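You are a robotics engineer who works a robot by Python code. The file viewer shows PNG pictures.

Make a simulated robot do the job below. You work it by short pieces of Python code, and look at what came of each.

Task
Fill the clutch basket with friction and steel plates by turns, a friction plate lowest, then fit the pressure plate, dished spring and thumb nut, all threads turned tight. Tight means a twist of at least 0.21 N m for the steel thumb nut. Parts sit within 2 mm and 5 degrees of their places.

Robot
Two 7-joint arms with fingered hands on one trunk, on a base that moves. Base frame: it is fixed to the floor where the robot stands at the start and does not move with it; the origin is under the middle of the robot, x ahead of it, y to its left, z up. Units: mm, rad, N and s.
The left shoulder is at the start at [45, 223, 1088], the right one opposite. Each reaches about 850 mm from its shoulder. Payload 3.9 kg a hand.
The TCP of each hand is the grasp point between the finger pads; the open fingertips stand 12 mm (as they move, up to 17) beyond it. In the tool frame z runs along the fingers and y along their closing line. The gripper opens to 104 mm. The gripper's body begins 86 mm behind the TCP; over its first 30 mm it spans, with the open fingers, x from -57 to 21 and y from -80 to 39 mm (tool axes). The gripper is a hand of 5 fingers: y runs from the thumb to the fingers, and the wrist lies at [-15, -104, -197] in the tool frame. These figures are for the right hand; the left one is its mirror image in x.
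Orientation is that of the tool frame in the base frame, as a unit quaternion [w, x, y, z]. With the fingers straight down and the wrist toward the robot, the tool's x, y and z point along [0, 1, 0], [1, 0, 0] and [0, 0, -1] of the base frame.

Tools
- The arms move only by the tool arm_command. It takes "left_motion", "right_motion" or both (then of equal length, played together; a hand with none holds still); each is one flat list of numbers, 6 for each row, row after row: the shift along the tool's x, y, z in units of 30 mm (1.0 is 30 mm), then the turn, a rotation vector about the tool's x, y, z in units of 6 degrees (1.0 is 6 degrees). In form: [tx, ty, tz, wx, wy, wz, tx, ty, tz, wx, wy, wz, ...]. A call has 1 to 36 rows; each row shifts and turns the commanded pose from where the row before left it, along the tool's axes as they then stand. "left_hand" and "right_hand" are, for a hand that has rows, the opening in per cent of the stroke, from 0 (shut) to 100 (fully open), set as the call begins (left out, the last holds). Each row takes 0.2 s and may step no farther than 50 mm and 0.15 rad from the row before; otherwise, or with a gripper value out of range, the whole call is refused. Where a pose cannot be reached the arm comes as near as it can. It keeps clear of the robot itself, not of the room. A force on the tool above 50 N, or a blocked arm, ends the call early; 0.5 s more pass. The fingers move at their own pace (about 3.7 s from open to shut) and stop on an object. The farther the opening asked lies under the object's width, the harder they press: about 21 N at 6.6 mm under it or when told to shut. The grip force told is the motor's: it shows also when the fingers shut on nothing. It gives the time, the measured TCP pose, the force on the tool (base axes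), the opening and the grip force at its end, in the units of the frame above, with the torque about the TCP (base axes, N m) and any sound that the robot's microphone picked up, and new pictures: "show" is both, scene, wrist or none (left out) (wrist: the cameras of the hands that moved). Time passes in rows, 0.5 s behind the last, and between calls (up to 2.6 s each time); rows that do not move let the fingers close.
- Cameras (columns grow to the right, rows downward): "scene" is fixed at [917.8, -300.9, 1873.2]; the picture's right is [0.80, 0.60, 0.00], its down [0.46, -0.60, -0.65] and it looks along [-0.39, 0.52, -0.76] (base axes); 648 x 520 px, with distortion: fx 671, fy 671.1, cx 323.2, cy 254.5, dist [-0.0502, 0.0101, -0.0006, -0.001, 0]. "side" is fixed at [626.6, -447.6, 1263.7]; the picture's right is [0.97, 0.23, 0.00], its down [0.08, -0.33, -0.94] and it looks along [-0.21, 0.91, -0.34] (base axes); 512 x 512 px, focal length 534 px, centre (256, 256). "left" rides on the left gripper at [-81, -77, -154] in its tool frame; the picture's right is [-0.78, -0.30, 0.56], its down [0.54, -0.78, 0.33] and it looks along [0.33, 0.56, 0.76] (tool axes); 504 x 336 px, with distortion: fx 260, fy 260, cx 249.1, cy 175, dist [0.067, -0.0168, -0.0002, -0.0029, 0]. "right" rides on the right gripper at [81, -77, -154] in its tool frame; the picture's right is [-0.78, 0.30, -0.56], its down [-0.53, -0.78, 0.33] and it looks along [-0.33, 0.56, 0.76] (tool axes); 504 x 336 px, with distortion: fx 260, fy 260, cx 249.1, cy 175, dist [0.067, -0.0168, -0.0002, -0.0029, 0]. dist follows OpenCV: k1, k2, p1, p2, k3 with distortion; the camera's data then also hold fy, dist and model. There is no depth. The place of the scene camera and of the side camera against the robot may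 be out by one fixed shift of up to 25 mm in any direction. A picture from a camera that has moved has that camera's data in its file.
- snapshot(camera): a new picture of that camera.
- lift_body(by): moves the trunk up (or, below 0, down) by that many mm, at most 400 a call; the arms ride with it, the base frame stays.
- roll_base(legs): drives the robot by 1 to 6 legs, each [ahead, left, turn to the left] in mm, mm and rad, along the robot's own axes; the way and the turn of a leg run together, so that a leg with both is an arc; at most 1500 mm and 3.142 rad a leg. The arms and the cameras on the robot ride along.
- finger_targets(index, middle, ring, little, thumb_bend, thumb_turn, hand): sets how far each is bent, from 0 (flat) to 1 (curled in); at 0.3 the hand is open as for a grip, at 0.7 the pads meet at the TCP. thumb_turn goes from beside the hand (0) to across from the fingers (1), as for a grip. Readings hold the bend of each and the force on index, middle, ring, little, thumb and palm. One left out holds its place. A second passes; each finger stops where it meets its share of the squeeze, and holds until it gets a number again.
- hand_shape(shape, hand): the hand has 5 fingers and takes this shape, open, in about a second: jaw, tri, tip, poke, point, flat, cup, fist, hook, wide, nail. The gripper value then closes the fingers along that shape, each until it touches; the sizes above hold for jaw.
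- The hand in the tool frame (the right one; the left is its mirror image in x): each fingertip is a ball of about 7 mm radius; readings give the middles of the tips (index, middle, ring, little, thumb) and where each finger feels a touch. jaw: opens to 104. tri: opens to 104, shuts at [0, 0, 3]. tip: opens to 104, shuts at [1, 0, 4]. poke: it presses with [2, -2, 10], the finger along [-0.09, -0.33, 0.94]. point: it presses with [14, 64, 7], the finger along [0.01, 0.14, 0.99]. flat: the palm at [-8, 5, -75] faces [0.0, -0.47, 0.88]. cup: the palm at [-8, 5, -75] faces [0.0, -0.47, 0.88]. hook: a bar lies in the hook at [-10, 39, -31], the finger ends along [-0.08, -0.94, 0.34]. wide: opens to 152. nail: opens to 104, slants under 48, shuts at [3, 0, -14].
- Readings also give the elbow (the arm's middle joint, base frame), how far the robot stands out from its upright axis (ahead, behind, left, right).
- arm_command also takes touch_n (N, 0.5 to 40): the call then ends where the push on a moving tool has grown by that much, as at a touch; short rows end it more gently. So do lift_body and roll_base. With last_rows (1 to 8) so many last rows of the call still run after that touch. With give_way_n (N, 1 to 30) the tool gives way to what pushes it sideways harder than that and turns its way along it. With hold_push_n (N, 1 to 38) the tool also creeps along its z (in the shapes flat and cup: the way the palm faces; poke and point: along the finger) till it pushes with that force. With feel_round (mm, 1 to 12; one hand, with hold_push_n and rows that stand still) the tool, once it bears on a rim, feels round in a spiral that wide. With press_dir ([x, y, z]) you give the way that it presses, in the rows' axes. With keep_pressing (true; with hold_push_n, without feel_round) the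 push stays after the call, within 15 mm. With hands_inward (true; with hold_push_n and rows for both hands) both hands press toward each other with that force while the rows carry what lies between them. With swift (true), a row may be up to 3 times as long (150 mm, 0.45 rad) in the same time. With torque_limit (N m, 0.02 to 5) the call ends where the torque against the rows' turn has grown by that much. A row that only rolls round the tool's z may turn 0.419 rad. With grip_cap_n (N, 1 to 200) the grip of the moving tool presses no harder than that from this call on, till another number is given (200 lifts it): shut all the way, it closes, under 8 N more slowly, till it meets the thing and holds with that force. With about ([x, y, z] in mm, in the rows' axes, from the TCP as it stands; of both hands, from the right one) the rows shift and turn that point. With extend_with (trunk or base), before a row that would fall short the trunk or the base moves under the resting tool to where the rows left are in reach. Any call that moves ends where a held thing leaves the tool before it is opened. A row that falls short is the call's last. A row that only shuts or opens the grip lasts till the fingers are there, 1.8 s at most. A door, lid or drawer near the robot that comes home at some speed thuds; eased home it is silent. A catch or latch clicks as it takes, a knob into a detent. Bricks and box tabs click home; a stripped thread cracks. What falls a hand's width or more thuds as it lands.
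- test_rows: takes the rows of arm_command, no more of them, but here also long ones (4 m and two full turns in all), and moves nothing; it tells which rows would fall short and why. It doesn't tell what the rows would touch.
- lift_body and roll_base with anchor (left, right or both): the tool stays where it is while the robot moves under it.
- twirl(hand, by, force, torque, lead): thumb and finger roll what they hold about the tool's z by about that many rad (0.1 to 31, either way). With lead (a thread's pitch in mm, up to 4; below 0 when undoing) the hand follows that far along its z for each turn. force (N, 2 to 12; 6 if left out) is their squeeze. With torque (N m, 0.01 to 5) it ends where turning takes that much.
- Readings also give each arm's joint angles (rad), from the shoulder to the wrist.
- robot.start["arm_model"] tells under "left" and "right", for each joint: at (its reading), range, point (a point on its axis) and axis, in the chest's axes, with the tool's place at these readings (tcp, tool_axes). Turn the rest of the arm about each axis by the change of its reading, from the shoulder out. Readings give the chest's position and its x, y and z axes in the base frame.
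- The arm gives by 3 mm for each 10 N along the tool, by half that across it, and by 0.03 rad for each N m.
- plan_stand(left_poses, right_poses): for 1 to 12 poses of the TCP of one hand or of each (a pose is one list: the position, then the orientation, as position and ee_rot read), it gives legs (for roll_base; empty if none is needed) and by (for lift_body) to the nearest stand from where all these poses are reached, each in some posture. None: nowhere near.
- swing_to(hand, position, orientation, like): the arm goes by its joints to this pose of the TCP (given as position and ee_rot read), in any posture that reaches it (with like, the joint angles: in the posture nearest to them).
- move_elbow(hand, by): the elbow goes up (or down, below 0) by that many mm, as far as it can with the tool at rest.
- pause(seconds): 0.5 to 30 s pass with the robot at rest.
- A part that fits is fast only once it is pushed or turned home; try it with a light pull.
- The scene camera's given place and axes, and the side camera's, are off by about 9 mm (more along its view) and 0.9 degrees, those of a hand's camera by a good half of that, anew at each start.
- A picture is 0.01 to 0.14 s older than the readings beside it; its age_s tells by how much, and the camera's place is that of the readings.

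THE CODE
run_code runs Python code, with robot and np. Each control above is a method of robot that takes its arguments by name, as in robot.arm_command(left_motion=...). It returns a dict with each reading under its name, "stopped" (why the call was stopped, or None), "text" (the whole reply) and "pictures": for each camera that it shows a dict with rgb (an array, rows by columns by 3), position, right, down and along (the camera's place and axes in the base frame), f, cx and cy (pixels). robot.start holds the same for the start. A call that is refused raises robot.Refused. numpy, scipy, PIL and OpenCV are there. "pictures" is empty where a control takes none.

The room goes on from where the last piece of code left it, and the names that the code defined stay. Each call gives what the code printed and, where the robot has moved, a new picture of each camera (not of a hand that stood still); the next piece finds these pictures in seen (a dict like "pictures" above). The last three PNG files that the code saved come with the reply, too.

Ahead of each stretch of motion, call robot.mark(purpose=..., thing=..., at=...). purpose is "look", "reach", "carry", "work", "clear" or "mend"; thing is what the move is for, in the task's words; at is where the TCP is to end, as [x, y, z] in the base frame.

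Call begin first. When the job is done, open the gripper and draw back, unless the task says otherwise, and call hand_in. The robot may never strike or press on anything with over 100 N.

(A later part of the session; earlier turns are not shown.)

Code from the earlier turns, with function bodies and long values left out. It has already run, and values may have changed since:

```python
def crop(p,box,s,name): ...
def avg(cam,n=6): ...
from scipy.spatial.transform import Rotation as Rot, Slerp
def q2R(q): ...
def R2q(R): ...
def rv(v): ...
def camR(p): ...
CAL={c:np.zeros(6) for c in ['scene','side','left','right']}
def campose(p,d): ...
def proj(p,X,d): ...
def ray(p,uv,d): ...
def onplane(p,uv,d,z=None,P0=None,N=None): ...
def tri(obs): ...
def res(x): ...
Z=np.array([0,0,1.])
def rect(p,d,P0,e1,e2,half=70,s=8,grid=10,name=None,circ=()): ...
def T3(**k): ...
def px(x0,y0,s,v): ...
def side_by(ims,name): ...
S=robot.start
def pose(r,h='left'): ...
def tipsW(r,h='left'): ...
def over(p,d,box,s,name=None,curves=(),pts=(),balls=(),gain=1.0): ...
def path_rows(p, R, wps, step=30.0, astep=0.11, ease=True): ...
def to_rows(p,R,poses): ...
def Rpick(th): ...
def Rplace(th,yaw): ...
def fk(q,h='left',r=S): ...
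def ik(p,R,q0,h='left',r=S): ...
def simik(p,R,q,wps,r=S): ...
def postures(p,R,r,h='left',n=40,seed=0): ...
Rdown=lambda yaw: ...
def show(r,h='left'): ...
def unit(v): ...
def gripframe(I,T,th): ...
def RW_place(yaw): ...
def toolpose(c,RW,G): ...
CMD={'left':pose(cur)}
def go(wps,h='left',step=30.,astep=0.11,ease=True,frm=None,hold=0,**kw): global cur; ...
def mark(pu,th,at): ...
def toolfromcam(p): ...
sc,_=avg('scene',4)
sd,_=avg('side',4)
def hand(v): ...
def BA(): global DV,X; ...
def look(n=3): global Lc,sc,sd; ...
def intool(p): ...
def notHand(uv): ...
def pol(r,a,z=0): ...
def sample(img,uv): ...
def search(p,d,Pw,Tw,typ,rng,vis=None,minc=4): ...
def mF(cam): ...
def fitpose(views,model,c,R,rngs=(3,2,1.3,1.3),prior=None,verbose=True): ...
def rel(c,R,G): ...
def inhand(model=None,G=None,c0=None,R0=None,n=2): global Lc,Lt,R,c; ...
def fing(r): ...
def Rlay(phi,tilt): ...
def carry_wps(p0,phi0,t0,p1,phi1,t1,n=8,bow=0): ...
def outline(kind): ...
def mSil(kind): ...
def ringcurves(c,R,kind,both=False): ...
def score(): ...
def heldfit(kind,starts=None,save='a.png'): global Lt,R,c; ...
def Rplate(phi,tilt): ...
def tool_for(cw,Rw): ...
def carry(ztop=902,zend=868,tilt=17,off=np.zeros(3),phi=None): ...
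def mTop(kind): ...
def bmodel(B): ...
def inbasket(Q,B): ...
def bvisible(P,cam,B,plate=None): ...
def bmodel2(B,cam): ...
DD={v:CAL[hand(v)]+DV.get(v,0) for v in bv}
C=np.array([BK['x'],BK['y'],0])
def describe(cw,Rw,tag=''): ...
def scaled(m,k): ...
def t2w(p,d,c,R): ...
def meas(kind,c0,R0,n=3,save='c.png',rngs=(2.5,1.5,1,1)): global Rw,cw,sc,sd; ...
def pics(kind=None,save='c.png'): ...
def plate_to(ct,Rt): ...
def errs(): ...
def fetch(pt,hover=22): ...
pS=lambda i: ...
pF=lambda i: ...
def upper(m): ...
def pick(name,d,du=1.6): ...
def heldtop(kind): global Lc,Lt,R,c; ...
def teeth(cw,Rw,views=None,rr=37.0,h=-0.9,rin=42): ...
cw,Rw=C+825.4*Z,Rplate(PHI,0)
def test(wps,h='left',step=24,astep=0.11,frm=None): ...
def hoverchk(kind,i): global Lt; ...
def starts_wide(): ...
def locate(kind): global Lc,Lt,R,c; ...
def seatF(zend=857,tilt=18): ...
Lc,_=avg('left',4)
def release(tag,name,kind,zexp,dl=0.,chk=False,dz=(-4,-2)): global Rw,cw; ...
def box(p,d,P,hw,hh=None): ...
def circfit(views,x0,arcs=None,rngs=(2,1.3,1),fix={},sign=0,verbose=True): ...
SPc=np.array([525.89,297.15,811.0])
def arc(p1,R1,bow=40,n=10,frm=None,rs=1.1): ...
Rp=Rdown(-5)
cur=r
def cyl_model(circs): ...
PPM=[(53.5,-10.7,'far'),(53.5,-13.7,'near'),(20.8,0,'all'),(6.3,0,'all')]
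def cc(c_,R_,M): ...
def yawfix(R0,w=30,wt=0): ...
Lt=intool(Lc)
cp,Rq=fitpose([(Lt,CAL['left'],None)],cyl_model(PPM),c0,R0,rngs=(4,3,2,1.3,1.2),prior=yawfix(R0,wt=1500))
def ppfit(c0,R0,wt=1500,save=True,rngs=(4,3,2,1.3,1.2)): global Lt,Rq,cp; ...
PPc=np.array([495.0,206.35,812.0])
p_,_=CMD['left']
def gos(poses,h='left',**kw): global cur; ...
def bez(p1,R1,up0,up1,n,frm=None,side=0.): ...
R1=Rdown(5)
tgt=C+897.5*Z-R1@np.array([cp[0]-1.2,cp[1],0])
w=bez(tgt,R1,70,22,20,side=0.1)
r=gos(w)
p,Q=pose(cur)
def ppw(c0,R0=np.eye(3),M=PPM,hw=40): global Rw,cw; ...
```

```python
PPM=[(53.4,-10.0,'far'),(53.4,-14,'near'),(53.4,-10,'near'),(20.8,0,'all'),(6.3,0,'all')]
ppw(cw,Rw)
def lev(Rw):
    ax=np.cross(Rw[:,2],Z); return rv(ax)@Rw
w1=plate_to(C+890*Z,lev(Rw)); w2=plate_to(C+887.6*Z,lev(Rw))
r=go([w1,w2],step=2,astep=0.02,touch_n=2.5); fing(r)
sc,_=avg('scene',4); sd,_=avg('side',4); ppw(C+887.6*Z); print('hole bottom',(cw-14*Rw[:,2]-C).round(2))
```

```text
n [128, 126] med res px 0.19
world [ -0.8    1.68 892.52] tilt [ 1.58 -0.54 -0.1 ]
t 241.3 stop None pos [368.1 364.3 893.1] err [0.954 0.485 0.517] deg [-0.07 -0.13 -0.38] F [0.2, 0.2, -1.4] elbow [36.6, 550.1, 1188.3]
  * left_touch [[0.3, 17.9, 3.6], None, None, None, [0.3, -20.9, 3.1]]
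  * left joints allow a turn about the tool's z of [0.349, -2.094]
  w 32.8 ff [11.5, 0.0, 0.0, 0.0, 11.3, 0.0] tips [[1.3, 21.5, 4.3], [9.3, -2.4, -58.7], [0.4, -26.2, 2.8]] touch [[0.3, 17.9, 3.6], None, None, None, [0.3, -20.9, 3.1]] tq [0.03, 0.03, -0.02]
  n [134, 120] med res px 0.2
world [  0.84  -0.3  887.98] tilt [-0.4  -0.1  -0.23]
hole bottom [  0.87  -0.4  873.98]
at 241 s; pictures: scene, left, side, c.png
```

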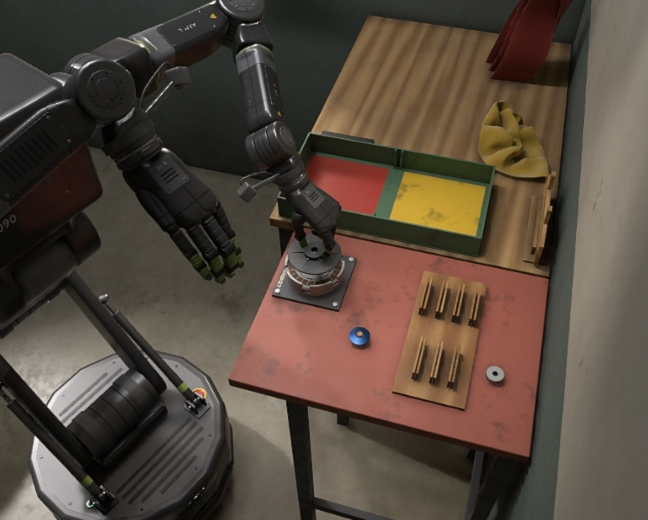

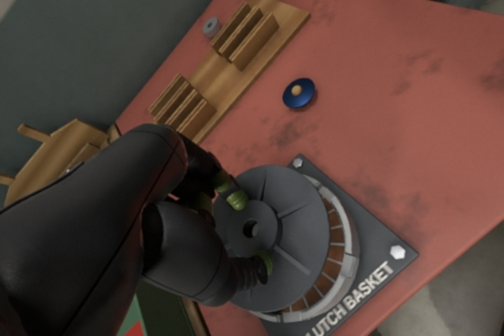

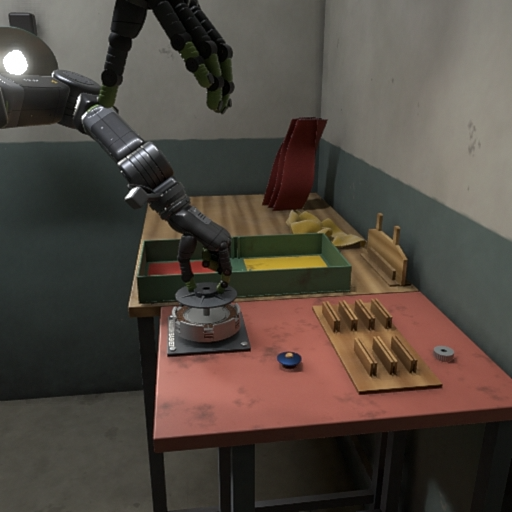

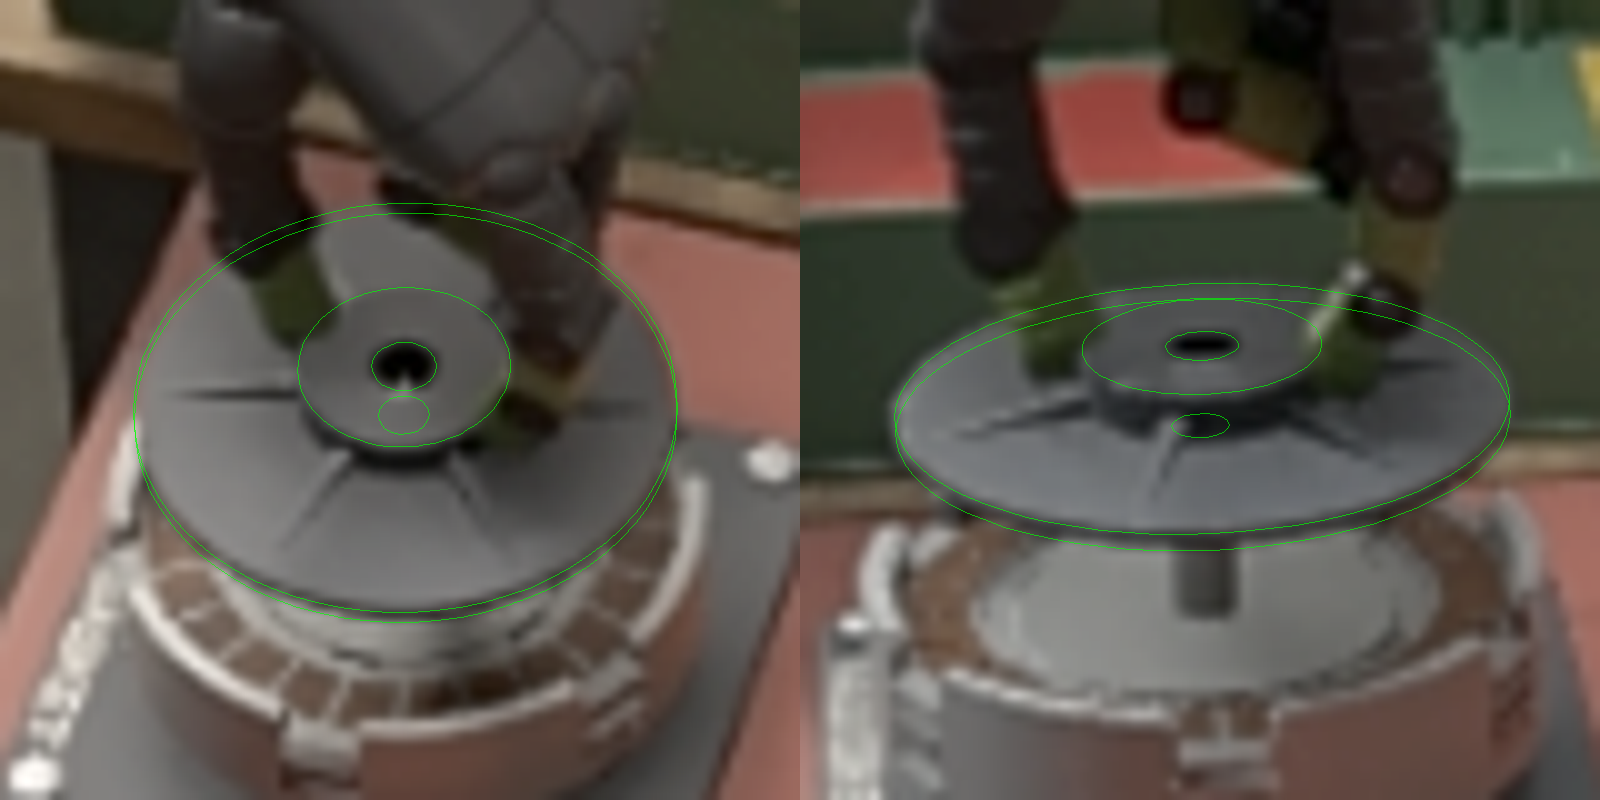

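```python
p_,R_=CMD['left']; d=np.array([-0.6,0.25,0])
r=go([(p_+d-1.5*Z,R_),(p_+d-33*Z,R_),(p_+d-36*Z,R_)],step=3,touch_n=3); fing(r)
look(4); p,Q=pose(cur); ppw(C+(p[2]-5)*Z); over(Lc,DD['L4'],(180,150,370,336),6,'a.png',gain=1.4);
```

```text
t 245.1 stop stopped in row 15 (left hand): the force on the tool changed by as much as was asked; the commanded pose now lies on the row's line, as far along as the tool got pos [367.3 365.6 857.1] err [0.754 1.535 0.517] deg [-0.22 -0.46 -0.29] F [-0.4, -0.2, -0.4] elbow [38.6, 546.4, 1164.4]
  * left_touch [[-1.0, 19.5, 4.6], None, None, None, [-0.1, -21.3, 3.0]]
  * left joints allow a turn about the tool's z of [0.349, -2.094]
  * stopped in row 15 (left hand) the force on the tool changed by as much as was asked; the commanded pose now lies on the row's line, as far along as the tool got
  w 31.8 ff [13.1, 0.0, 0.0, 0.1, 11.7, 0.0] tips [[-0.3, 23.1, 4.0], [9.3, -2.4, -58.7], [0.4, -26.2, 2.8]] touch [[-1.0, 19.5, 4.6], None, None, None, [-0.1, -21.3, 3.0]] tq [0.0, -0.06, -0.03]
  n [132, 116] med res px 0.28
world [  0.2  -0.  852.9] tilt [ 3.64 -0.7   0.02]
at 245 s; pictures: scene, left, side, c.png, a.png
```

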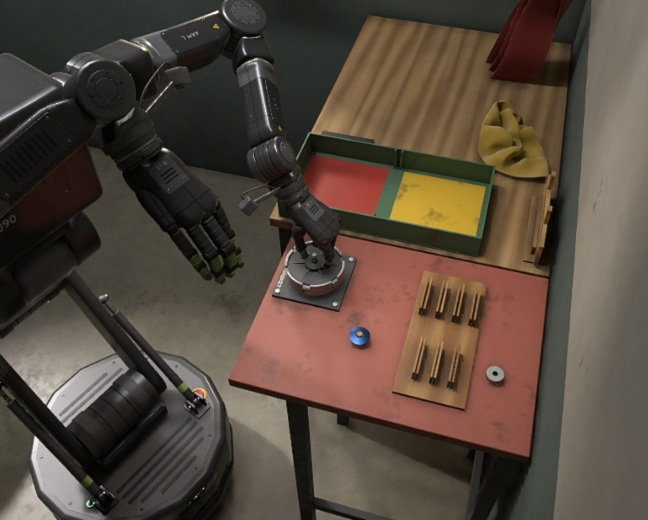

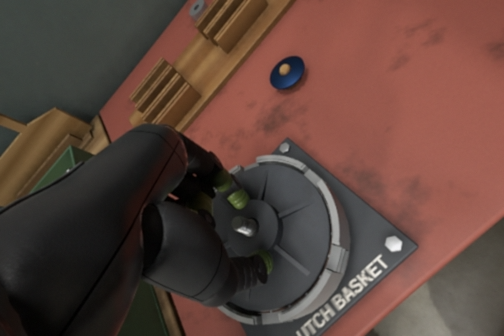

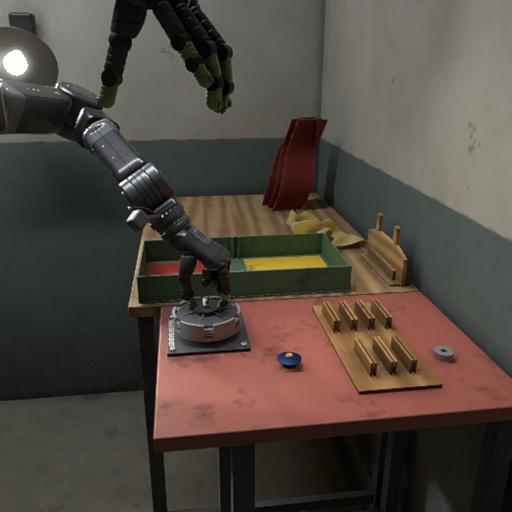

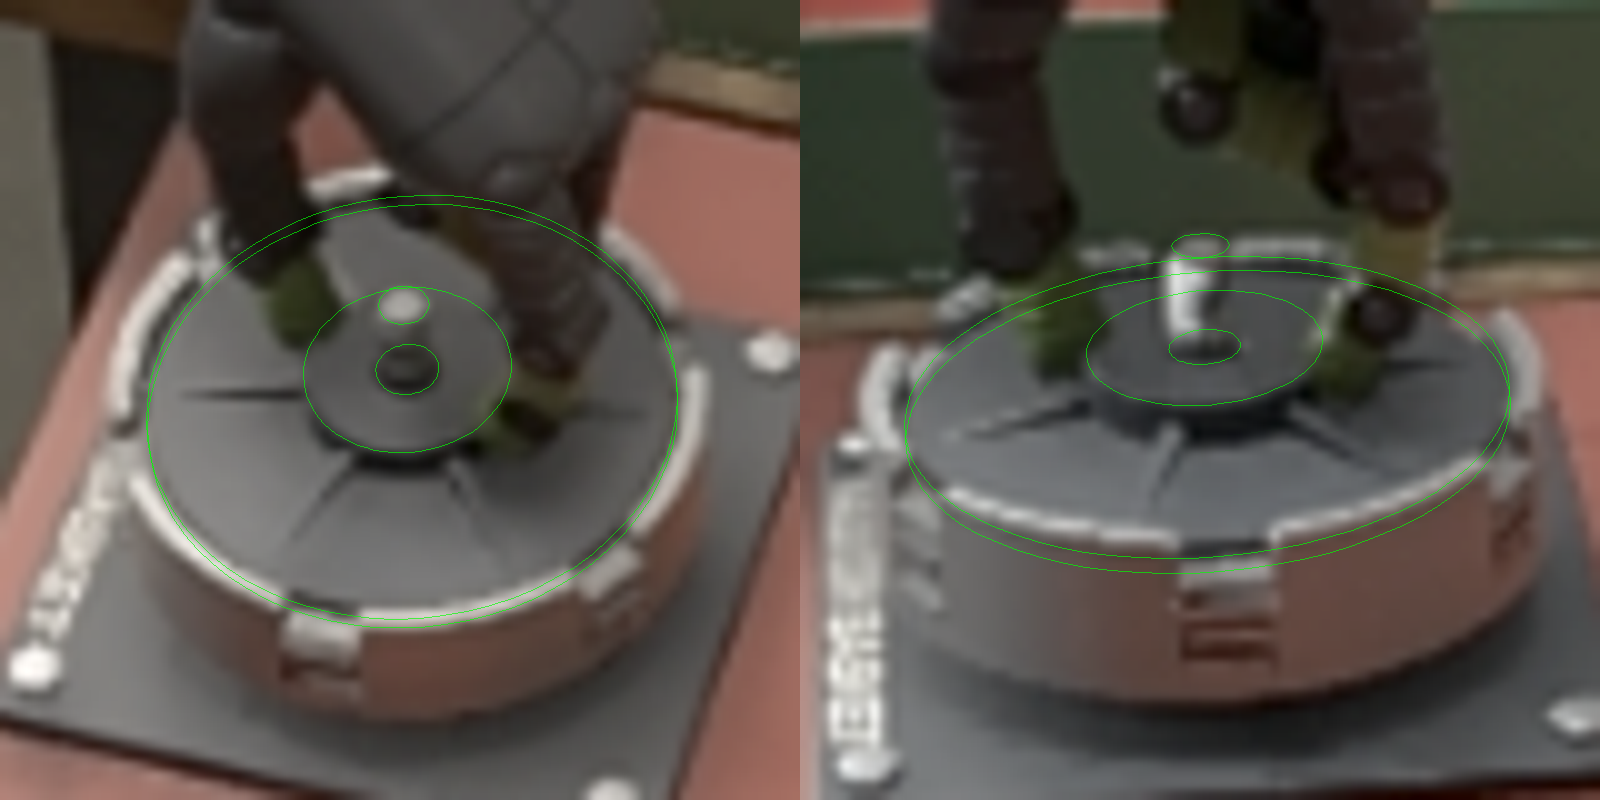

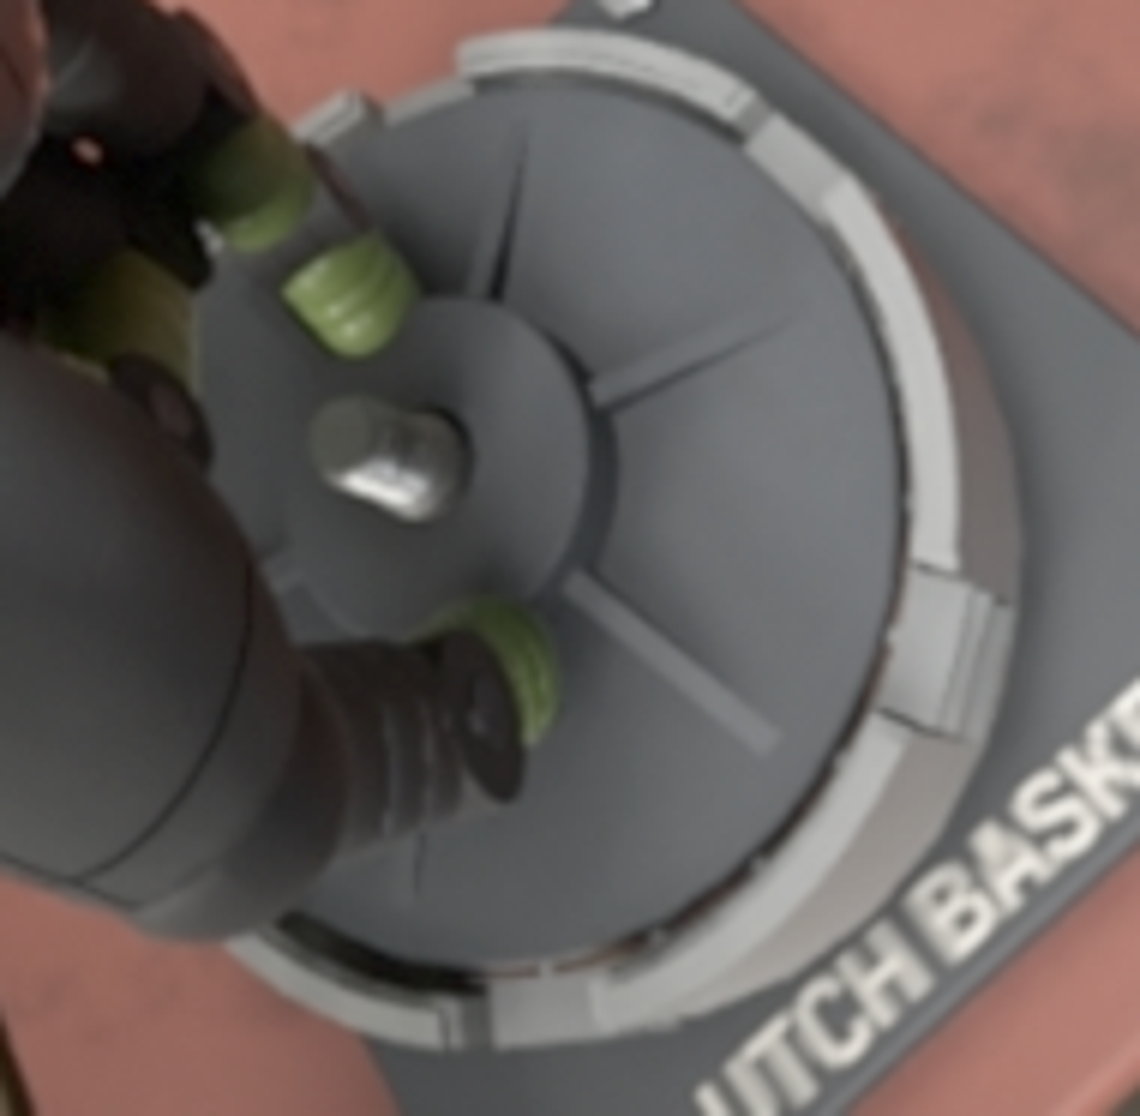

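```python
Rs=Rdown(5); p_,R_=CMD['left']
mark('clear','pressure plate',p_+34*Z)
tgt=SPc+24*Z+Rs@np.array([1.5,0.5,0])
w=bez(tgt,Rs,75,40,15,side=0.03)
for p,Q in w: print(p.round(),np.linalg.norm((p-C)[:2]).round(),end=' | ')
t=robot.test_rows(left_motion=to_rows(p_,R_,w+[(tgt-22*Z,Rs)])); print(t['text'])
```

```text
[368. 365. 860.] 3.0 | [369. 365. 867.] 4.0 | [374. 363. 878.] 9.0 | [385. 358. 887.] 20.0 | [400. 352. 893.] 37.0 | [418. 344. 894.] 57.0 | [437. 336. 891.] 77.0 | [456. 328. 887.] 98.0 | [474. 321. 880.] 118.0 | [491. 314. 872.] 135.0 | [505. 308. 863.] 151.0 | [516. 303. 853.] 163.0 | [523. 300. 844.] 170.0 | [526. 299. 838.] 174.0 | [526. 299. 835.] 174.0 | every row is in reach
left fingertips at the last pose, as now bent (base frame): [[549.0, 301.0, 808.0], [524.0, 308.0, 871.0], [520.0, 323.0, 877.0], [517.0, 335.0, 883.0], [500.0, 297.0, 809.0]]
at 245 s; pictures: scene, side
```

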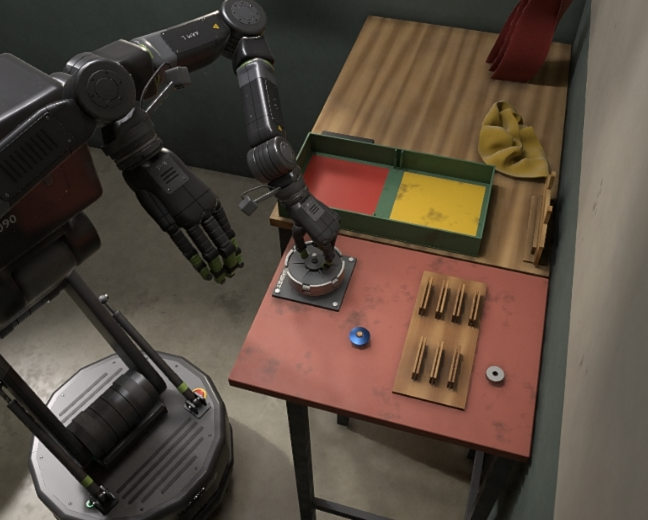

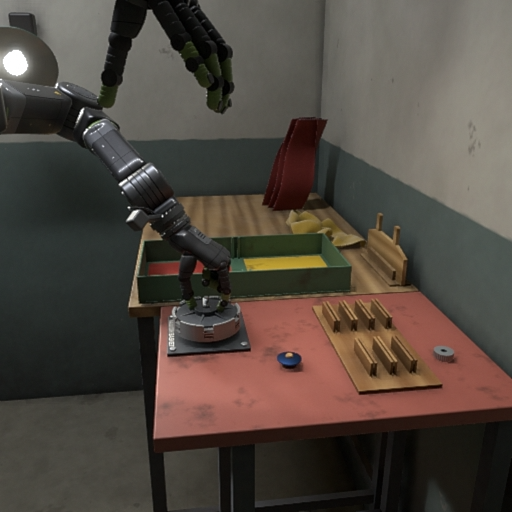

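```python
r=gos([(p_,R_)]*3+[(p_+2*Z,R_),(p_+8*Z,R_),(p_+18*Z,R_),(p_+26*Z,R_)],left_hand=48); fing(r)
mark('reach','dished spring',SPc+3*Z)
w=bez(tgt,Rs,45,45,14,side=0.1)
r=gos(w); fing(r)
look(5); FV=[(sc,DD['scene']),(sd,DD['side'])]
SPM=[(20.1,0,'all')]
def spfit(c0,R0,M=SPM,wt=1500,vis=None,rngs=(4,3,2,1.3,1.2),bx=(200,170,320,300)):
    global cp,Rq,Lt
    Lt=intool(Lc); cp,Rq=fitpose([(Lt,CAL['left'],vis)],cyl_model(M),c0,R0,rngs=rngs,prior=yawfix(R0,wt=wt))
    print('pred',c0,'fit',cp,np.degrees(Rot.from_matrix(Rq@R0.T).as_rotvec()))
    T=np.array(cur['left_fingertips'])
    over(Lt,CAL['left'],bx,9,'a.png',curves=cc(cp,Rq,M)+[T[[0,4]]],balls=[T[0],T[4]],gain=1.6)
p,Q=pose(cur); spfit(Q.T@(SPc-p)+[1.5,0,0],Q.T)
cu=cc(C+852.7*Z,np.eye(3),PPM)
side_by([over(sc,DD['scene'],(275,230,385,360),7,curves=cu,gain=1.3),over(sd,DD['side'],(165,280,325,390),6,curves=cu,gain=1.3)],'c.png')
```

```text
t 248.2 stop None pos [366.  365.2 884.2] err [-1.3 -0.4  1.1] deg [0.23 0.25 0.07] F [0.7, -0.2, -0.7] elbow [34.9, 550.3, 1185.0]
  * left joints allow a turn about the tool's z of [0.349, -2.094]
  w 50.6 ff [0.0, 0.0, 0.1, 0.0, 0.0, 0.0] tips [[0.2, 32.9, 4.4], [8.8, -4.0, -47.1], [-1.0, -32.9, 3.4]] touch None tq [0.01, 0.01, 0.02]
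t 252.0 stop None pos [526.4 298.9 834.3] err [ 0.143  0.212 -0.7  ] deg [-0.01  0.32  0.27] F [-0.2, -0.6, -0.6] elbow [157.1, 450.4, 1016.5]
  * left joints allow a turn about the tool's z of [2.269, -1.396]
  w 50.6 ff [0.0, 0.1, 0.1, 0.0, 0.1, 0.0] tips [[0.2, 32.9, 4.4], [8.8, -4.0, -47.1], [-1.0, -32.9, 3.4]] touch None tq [-0.01, 0.01, 0.01]
  n [60] med res px 0.2
pred [-0.202 -0.537 23.303] fit [-1.979 -3.675 19.787] [-0.007  0.006  0.001]
at 252 s; pictures: scene, left, side, a.png, c.png
```

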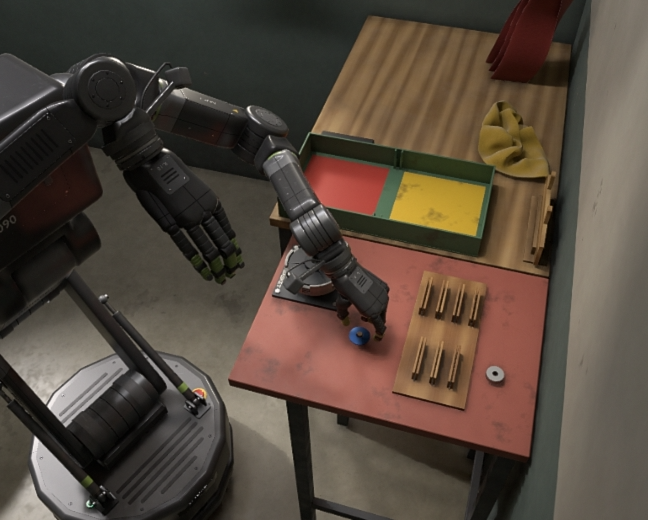

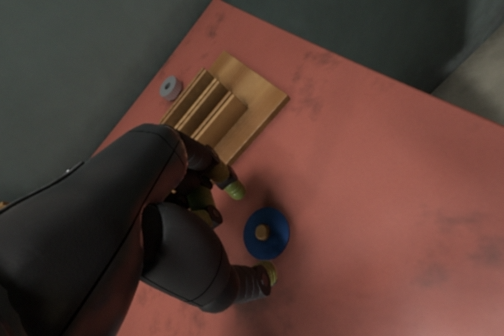

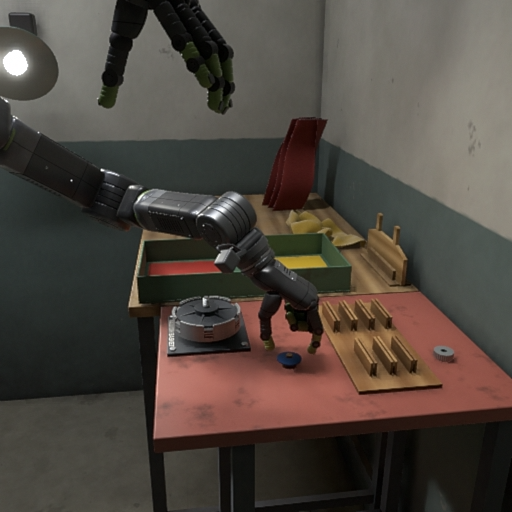

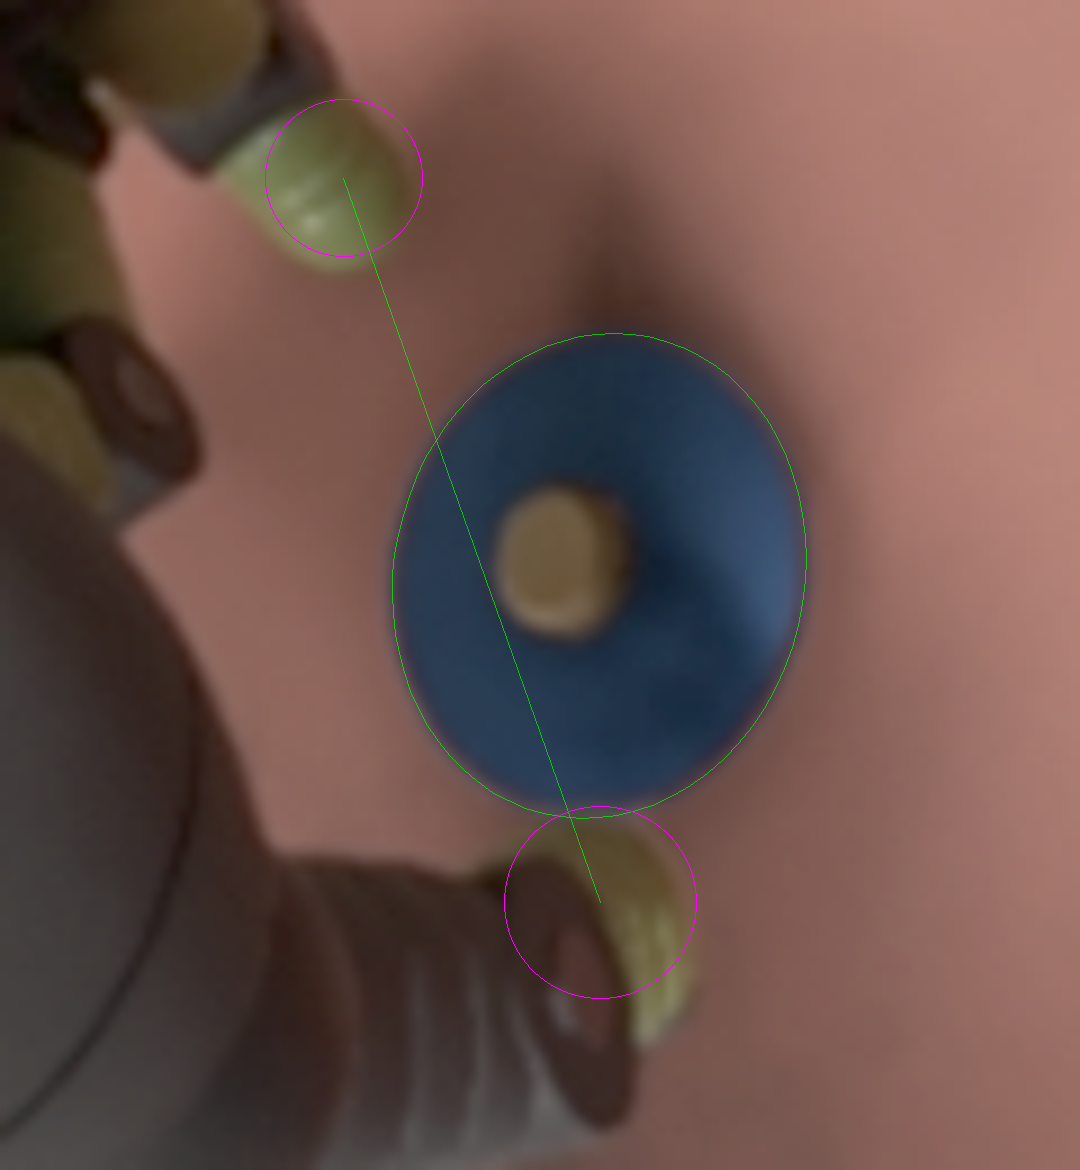

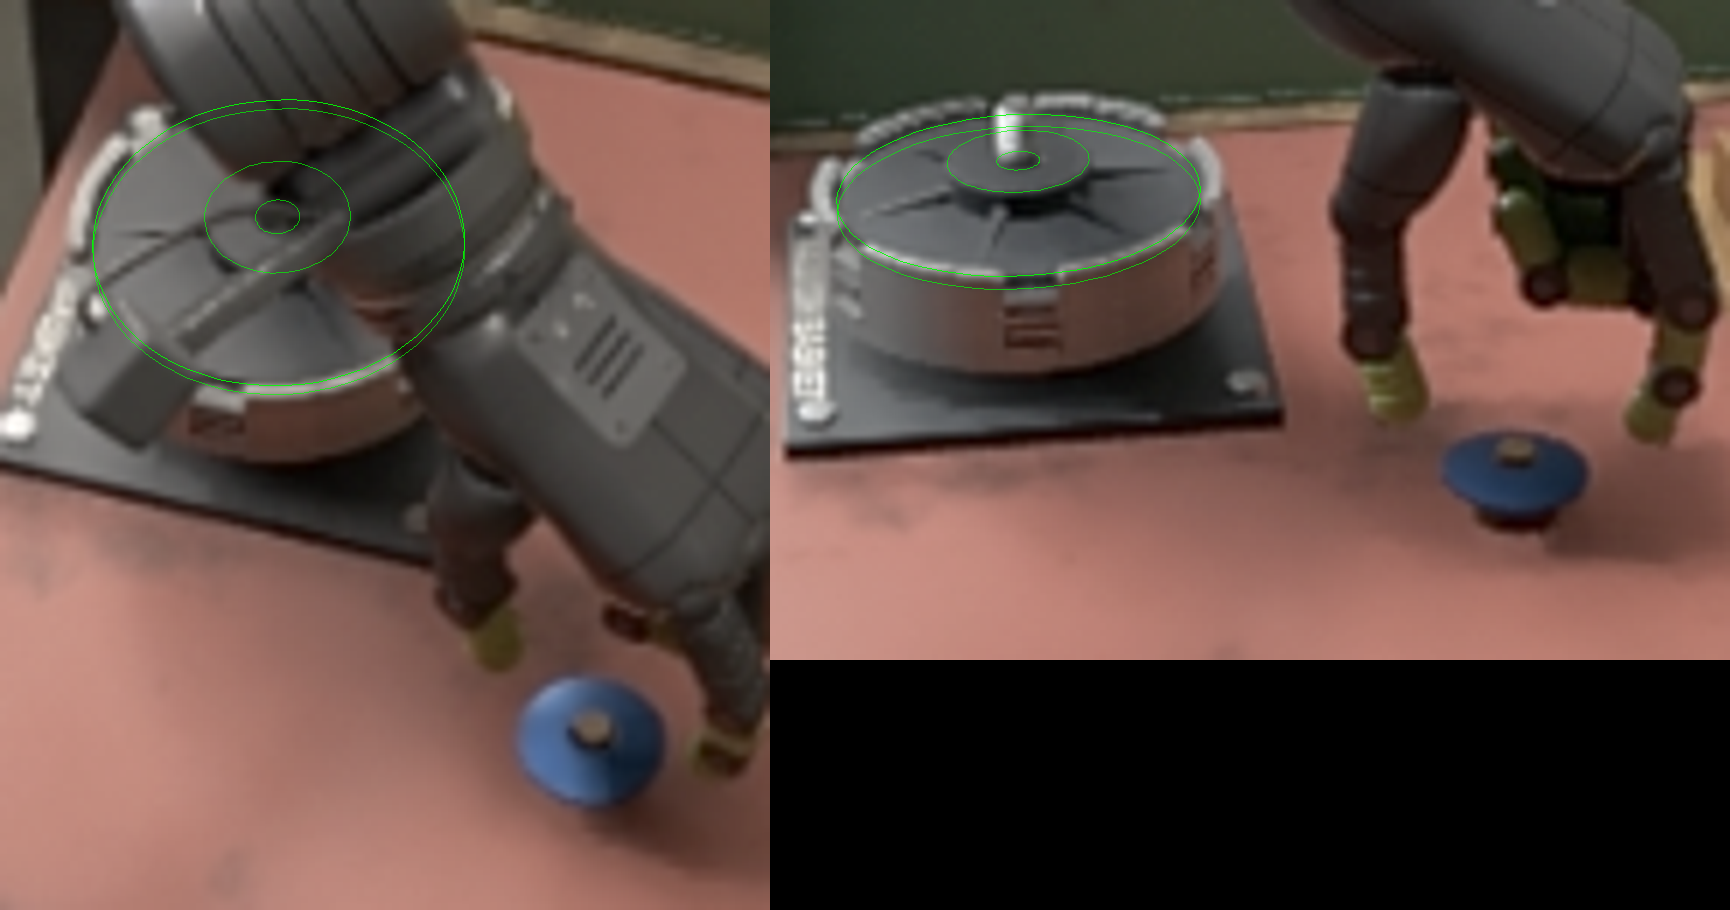

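```python
p_,R_=CMD['left']
r=go([(p_+Rs@np.array([-0.3,-0.6,0])-21.1*Z,Rs)],step=6,touch_n=3); fing(r)
look(5); SPM=[(20.5,0,'all')]
p,Q=pose(cur); spfit(Q.T@(SPc-p)+[1.5,-1.5,0],Q.T)
TW=tipsW(cur); FV=[(sc,DD['scene']),(sd,DD['side'])]; circfit(FV,[*SPc,20.1])
side_by([over(sc,DD['scene'],box(sc,DD['scene'],SPc,28),14,balls=[TW[0],TW[4]],curves=[TW[[0,4]]],pts=[SPc],gain=1.6),over(sd,DD['side'],box(sd,DD['side'],SPc,32,28),14,balls=[TW[0],TW[4]],curves=[TW[[0,4]]],pts=[SPc],gain=1.6)],'c.png')
```

```text
t 253.4 stop None pos [526.5 299.5 814.8] err [0.814 1.163 0.9  ] deg [-0.01  0.32  0.27] F [0.2, 0.8, -0.3] elbow [153.3, 446.9, 1008.9]
  * left joints allow a turn about the tool's z of [2.269, -1.571]
  w 50.6 ff [0.0, 0.1, 0.1, 0.0, 0.0, 0.0] tips [[0.2, 32.9, 4.4], [8.8, -4.0, -47.1], [-1.0, -32.9, 3.4]] touch None tq [-0.01, -0.02, 0.02]
  n [60] med res px 0.11
pred [-0.785 -2.302  3.804] fit [-0.847 -1.374  1.815] [ 0.001  0.002 -0.   ]
   circ [525.9  297.49 810.83  20.14] [60, 60] 0.2
at 253 s; pictures: scene, left, side, a.png, c.png
```

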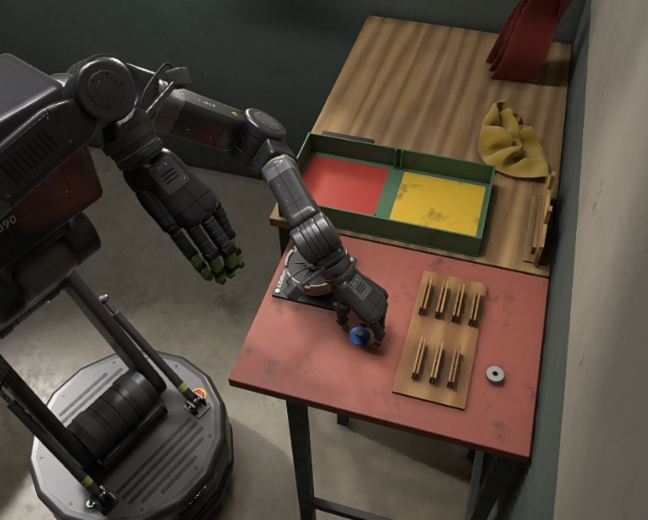

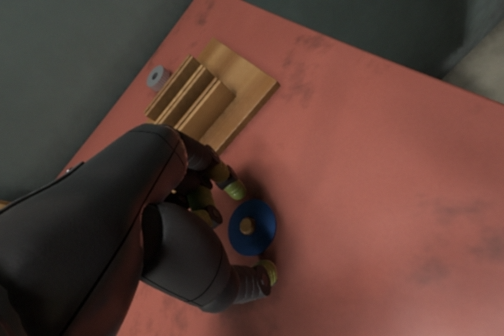

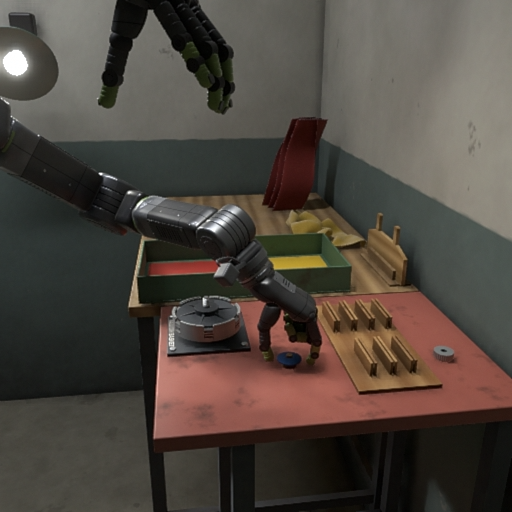

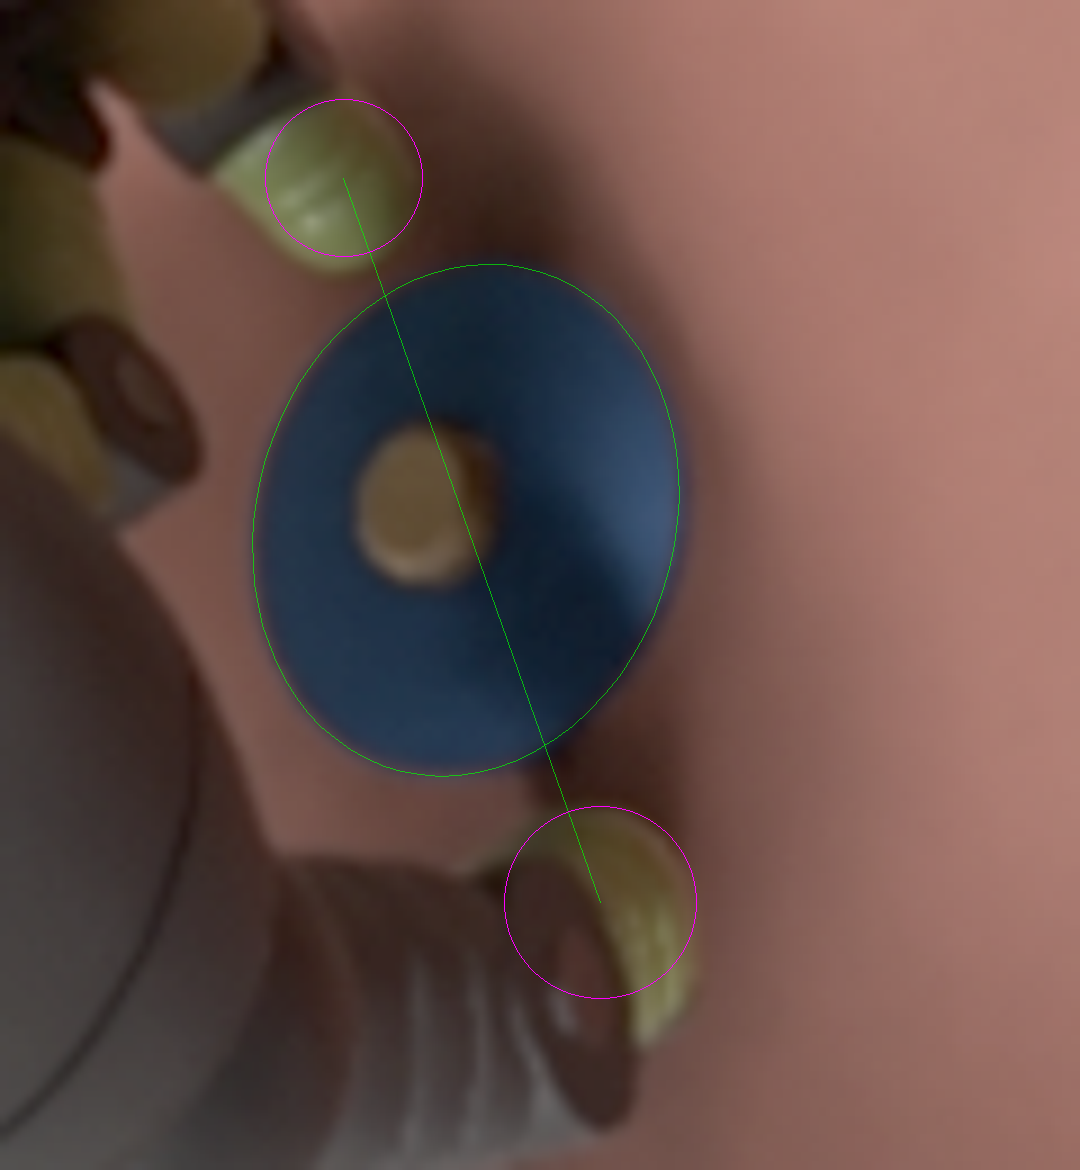

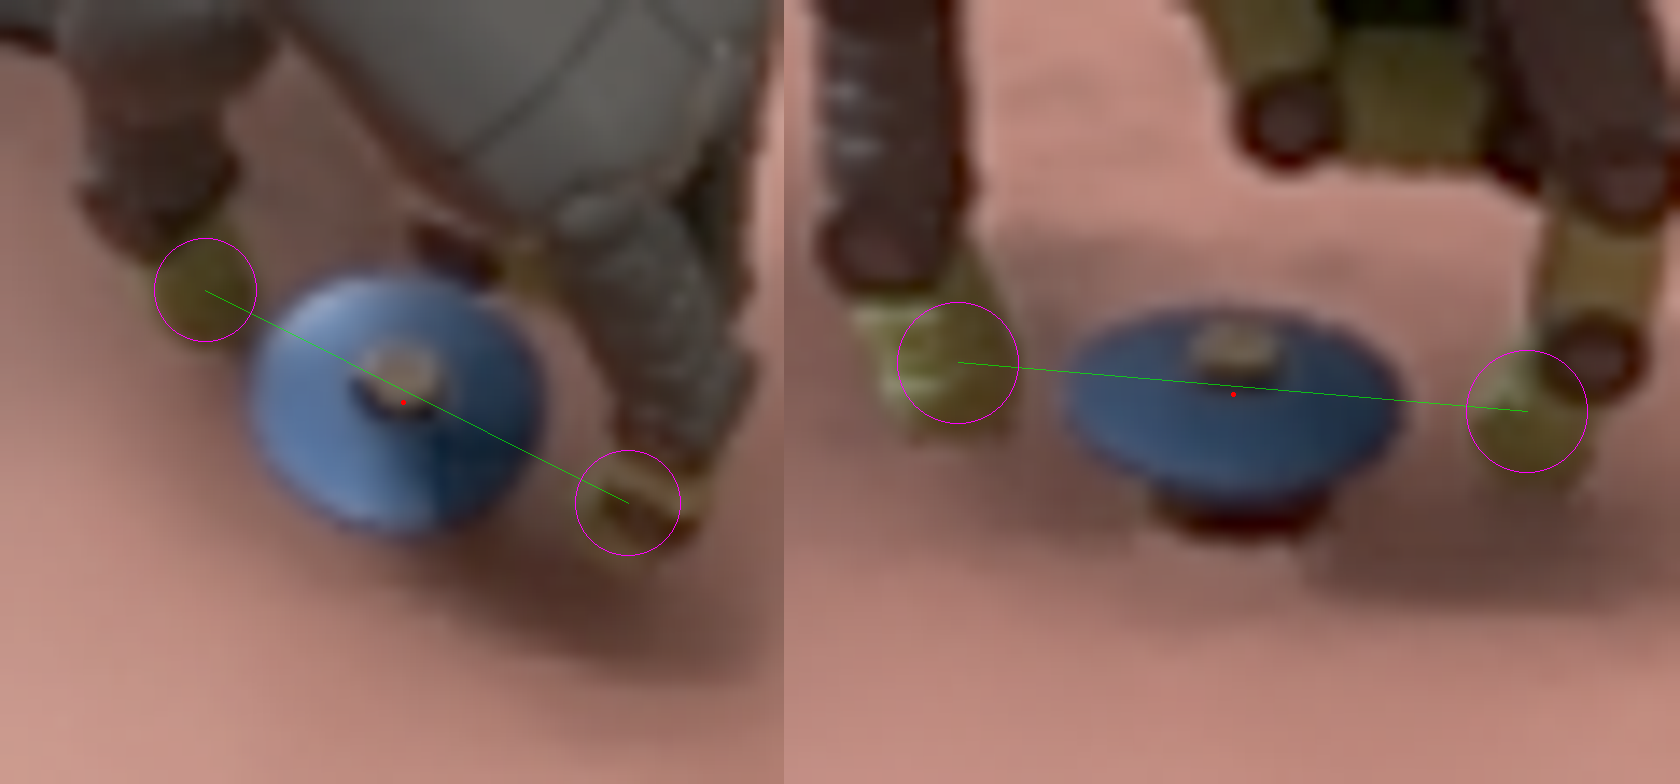

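```python
r=go([CMD['left']],hold=6,left_hand=0,grip_cap_n=5); fing(r); print(r['left_finger_force'])
look(4); p,Q=pose(cur); spfit(cp,Q.T,wt=0)
side_by([over(sc,DD['scene'],box(sc,DD['scene'],SPc,28),14,pts=[SPc],gain=1.6),over(sd,DD['side'],box(sd,DD['side'],SPc,32,28),14,pts=[SPc],gain=1.6)],'c.png')
```

```text
t 255.8 stop None pos [525.6 299.8 813.5] err [-0.086  1.463 -0.4  ] deg [-0.01  0.16  0.27] F [-0.94, -0.12, 0.17] elbow [153.7, 447.2, 1008.2]
  * left_touch [[-1.1, 13.4, 0.2], None, None, None, [-0.2, -17.6, 1.4]]
  * left joints allow a turn about the tool's z of [2.269, -1.571]
  w 26.9 ff [2.1, 0.0, 0.0, 0.0, 4.5, 0.0] tips [[-0.5, 16.8, 4.1], [8.3, -3.6, -56.8], [-0.2, -23.6, 2.5]] touch [[-1.1, 13.4, 0.2], None, None, None, [-0.2, -17.6, 1.4]] tq [0.03, 0.01, -0.02]
4.7
  n [57] med res px 0.17
pred [-0.847 -1.374  1.815] fit [-1.005 -1.533 -5.239] [-17.265   2.217  -0.008]
at 256 s; pictures: scene, left, side, a.png, c.png
```

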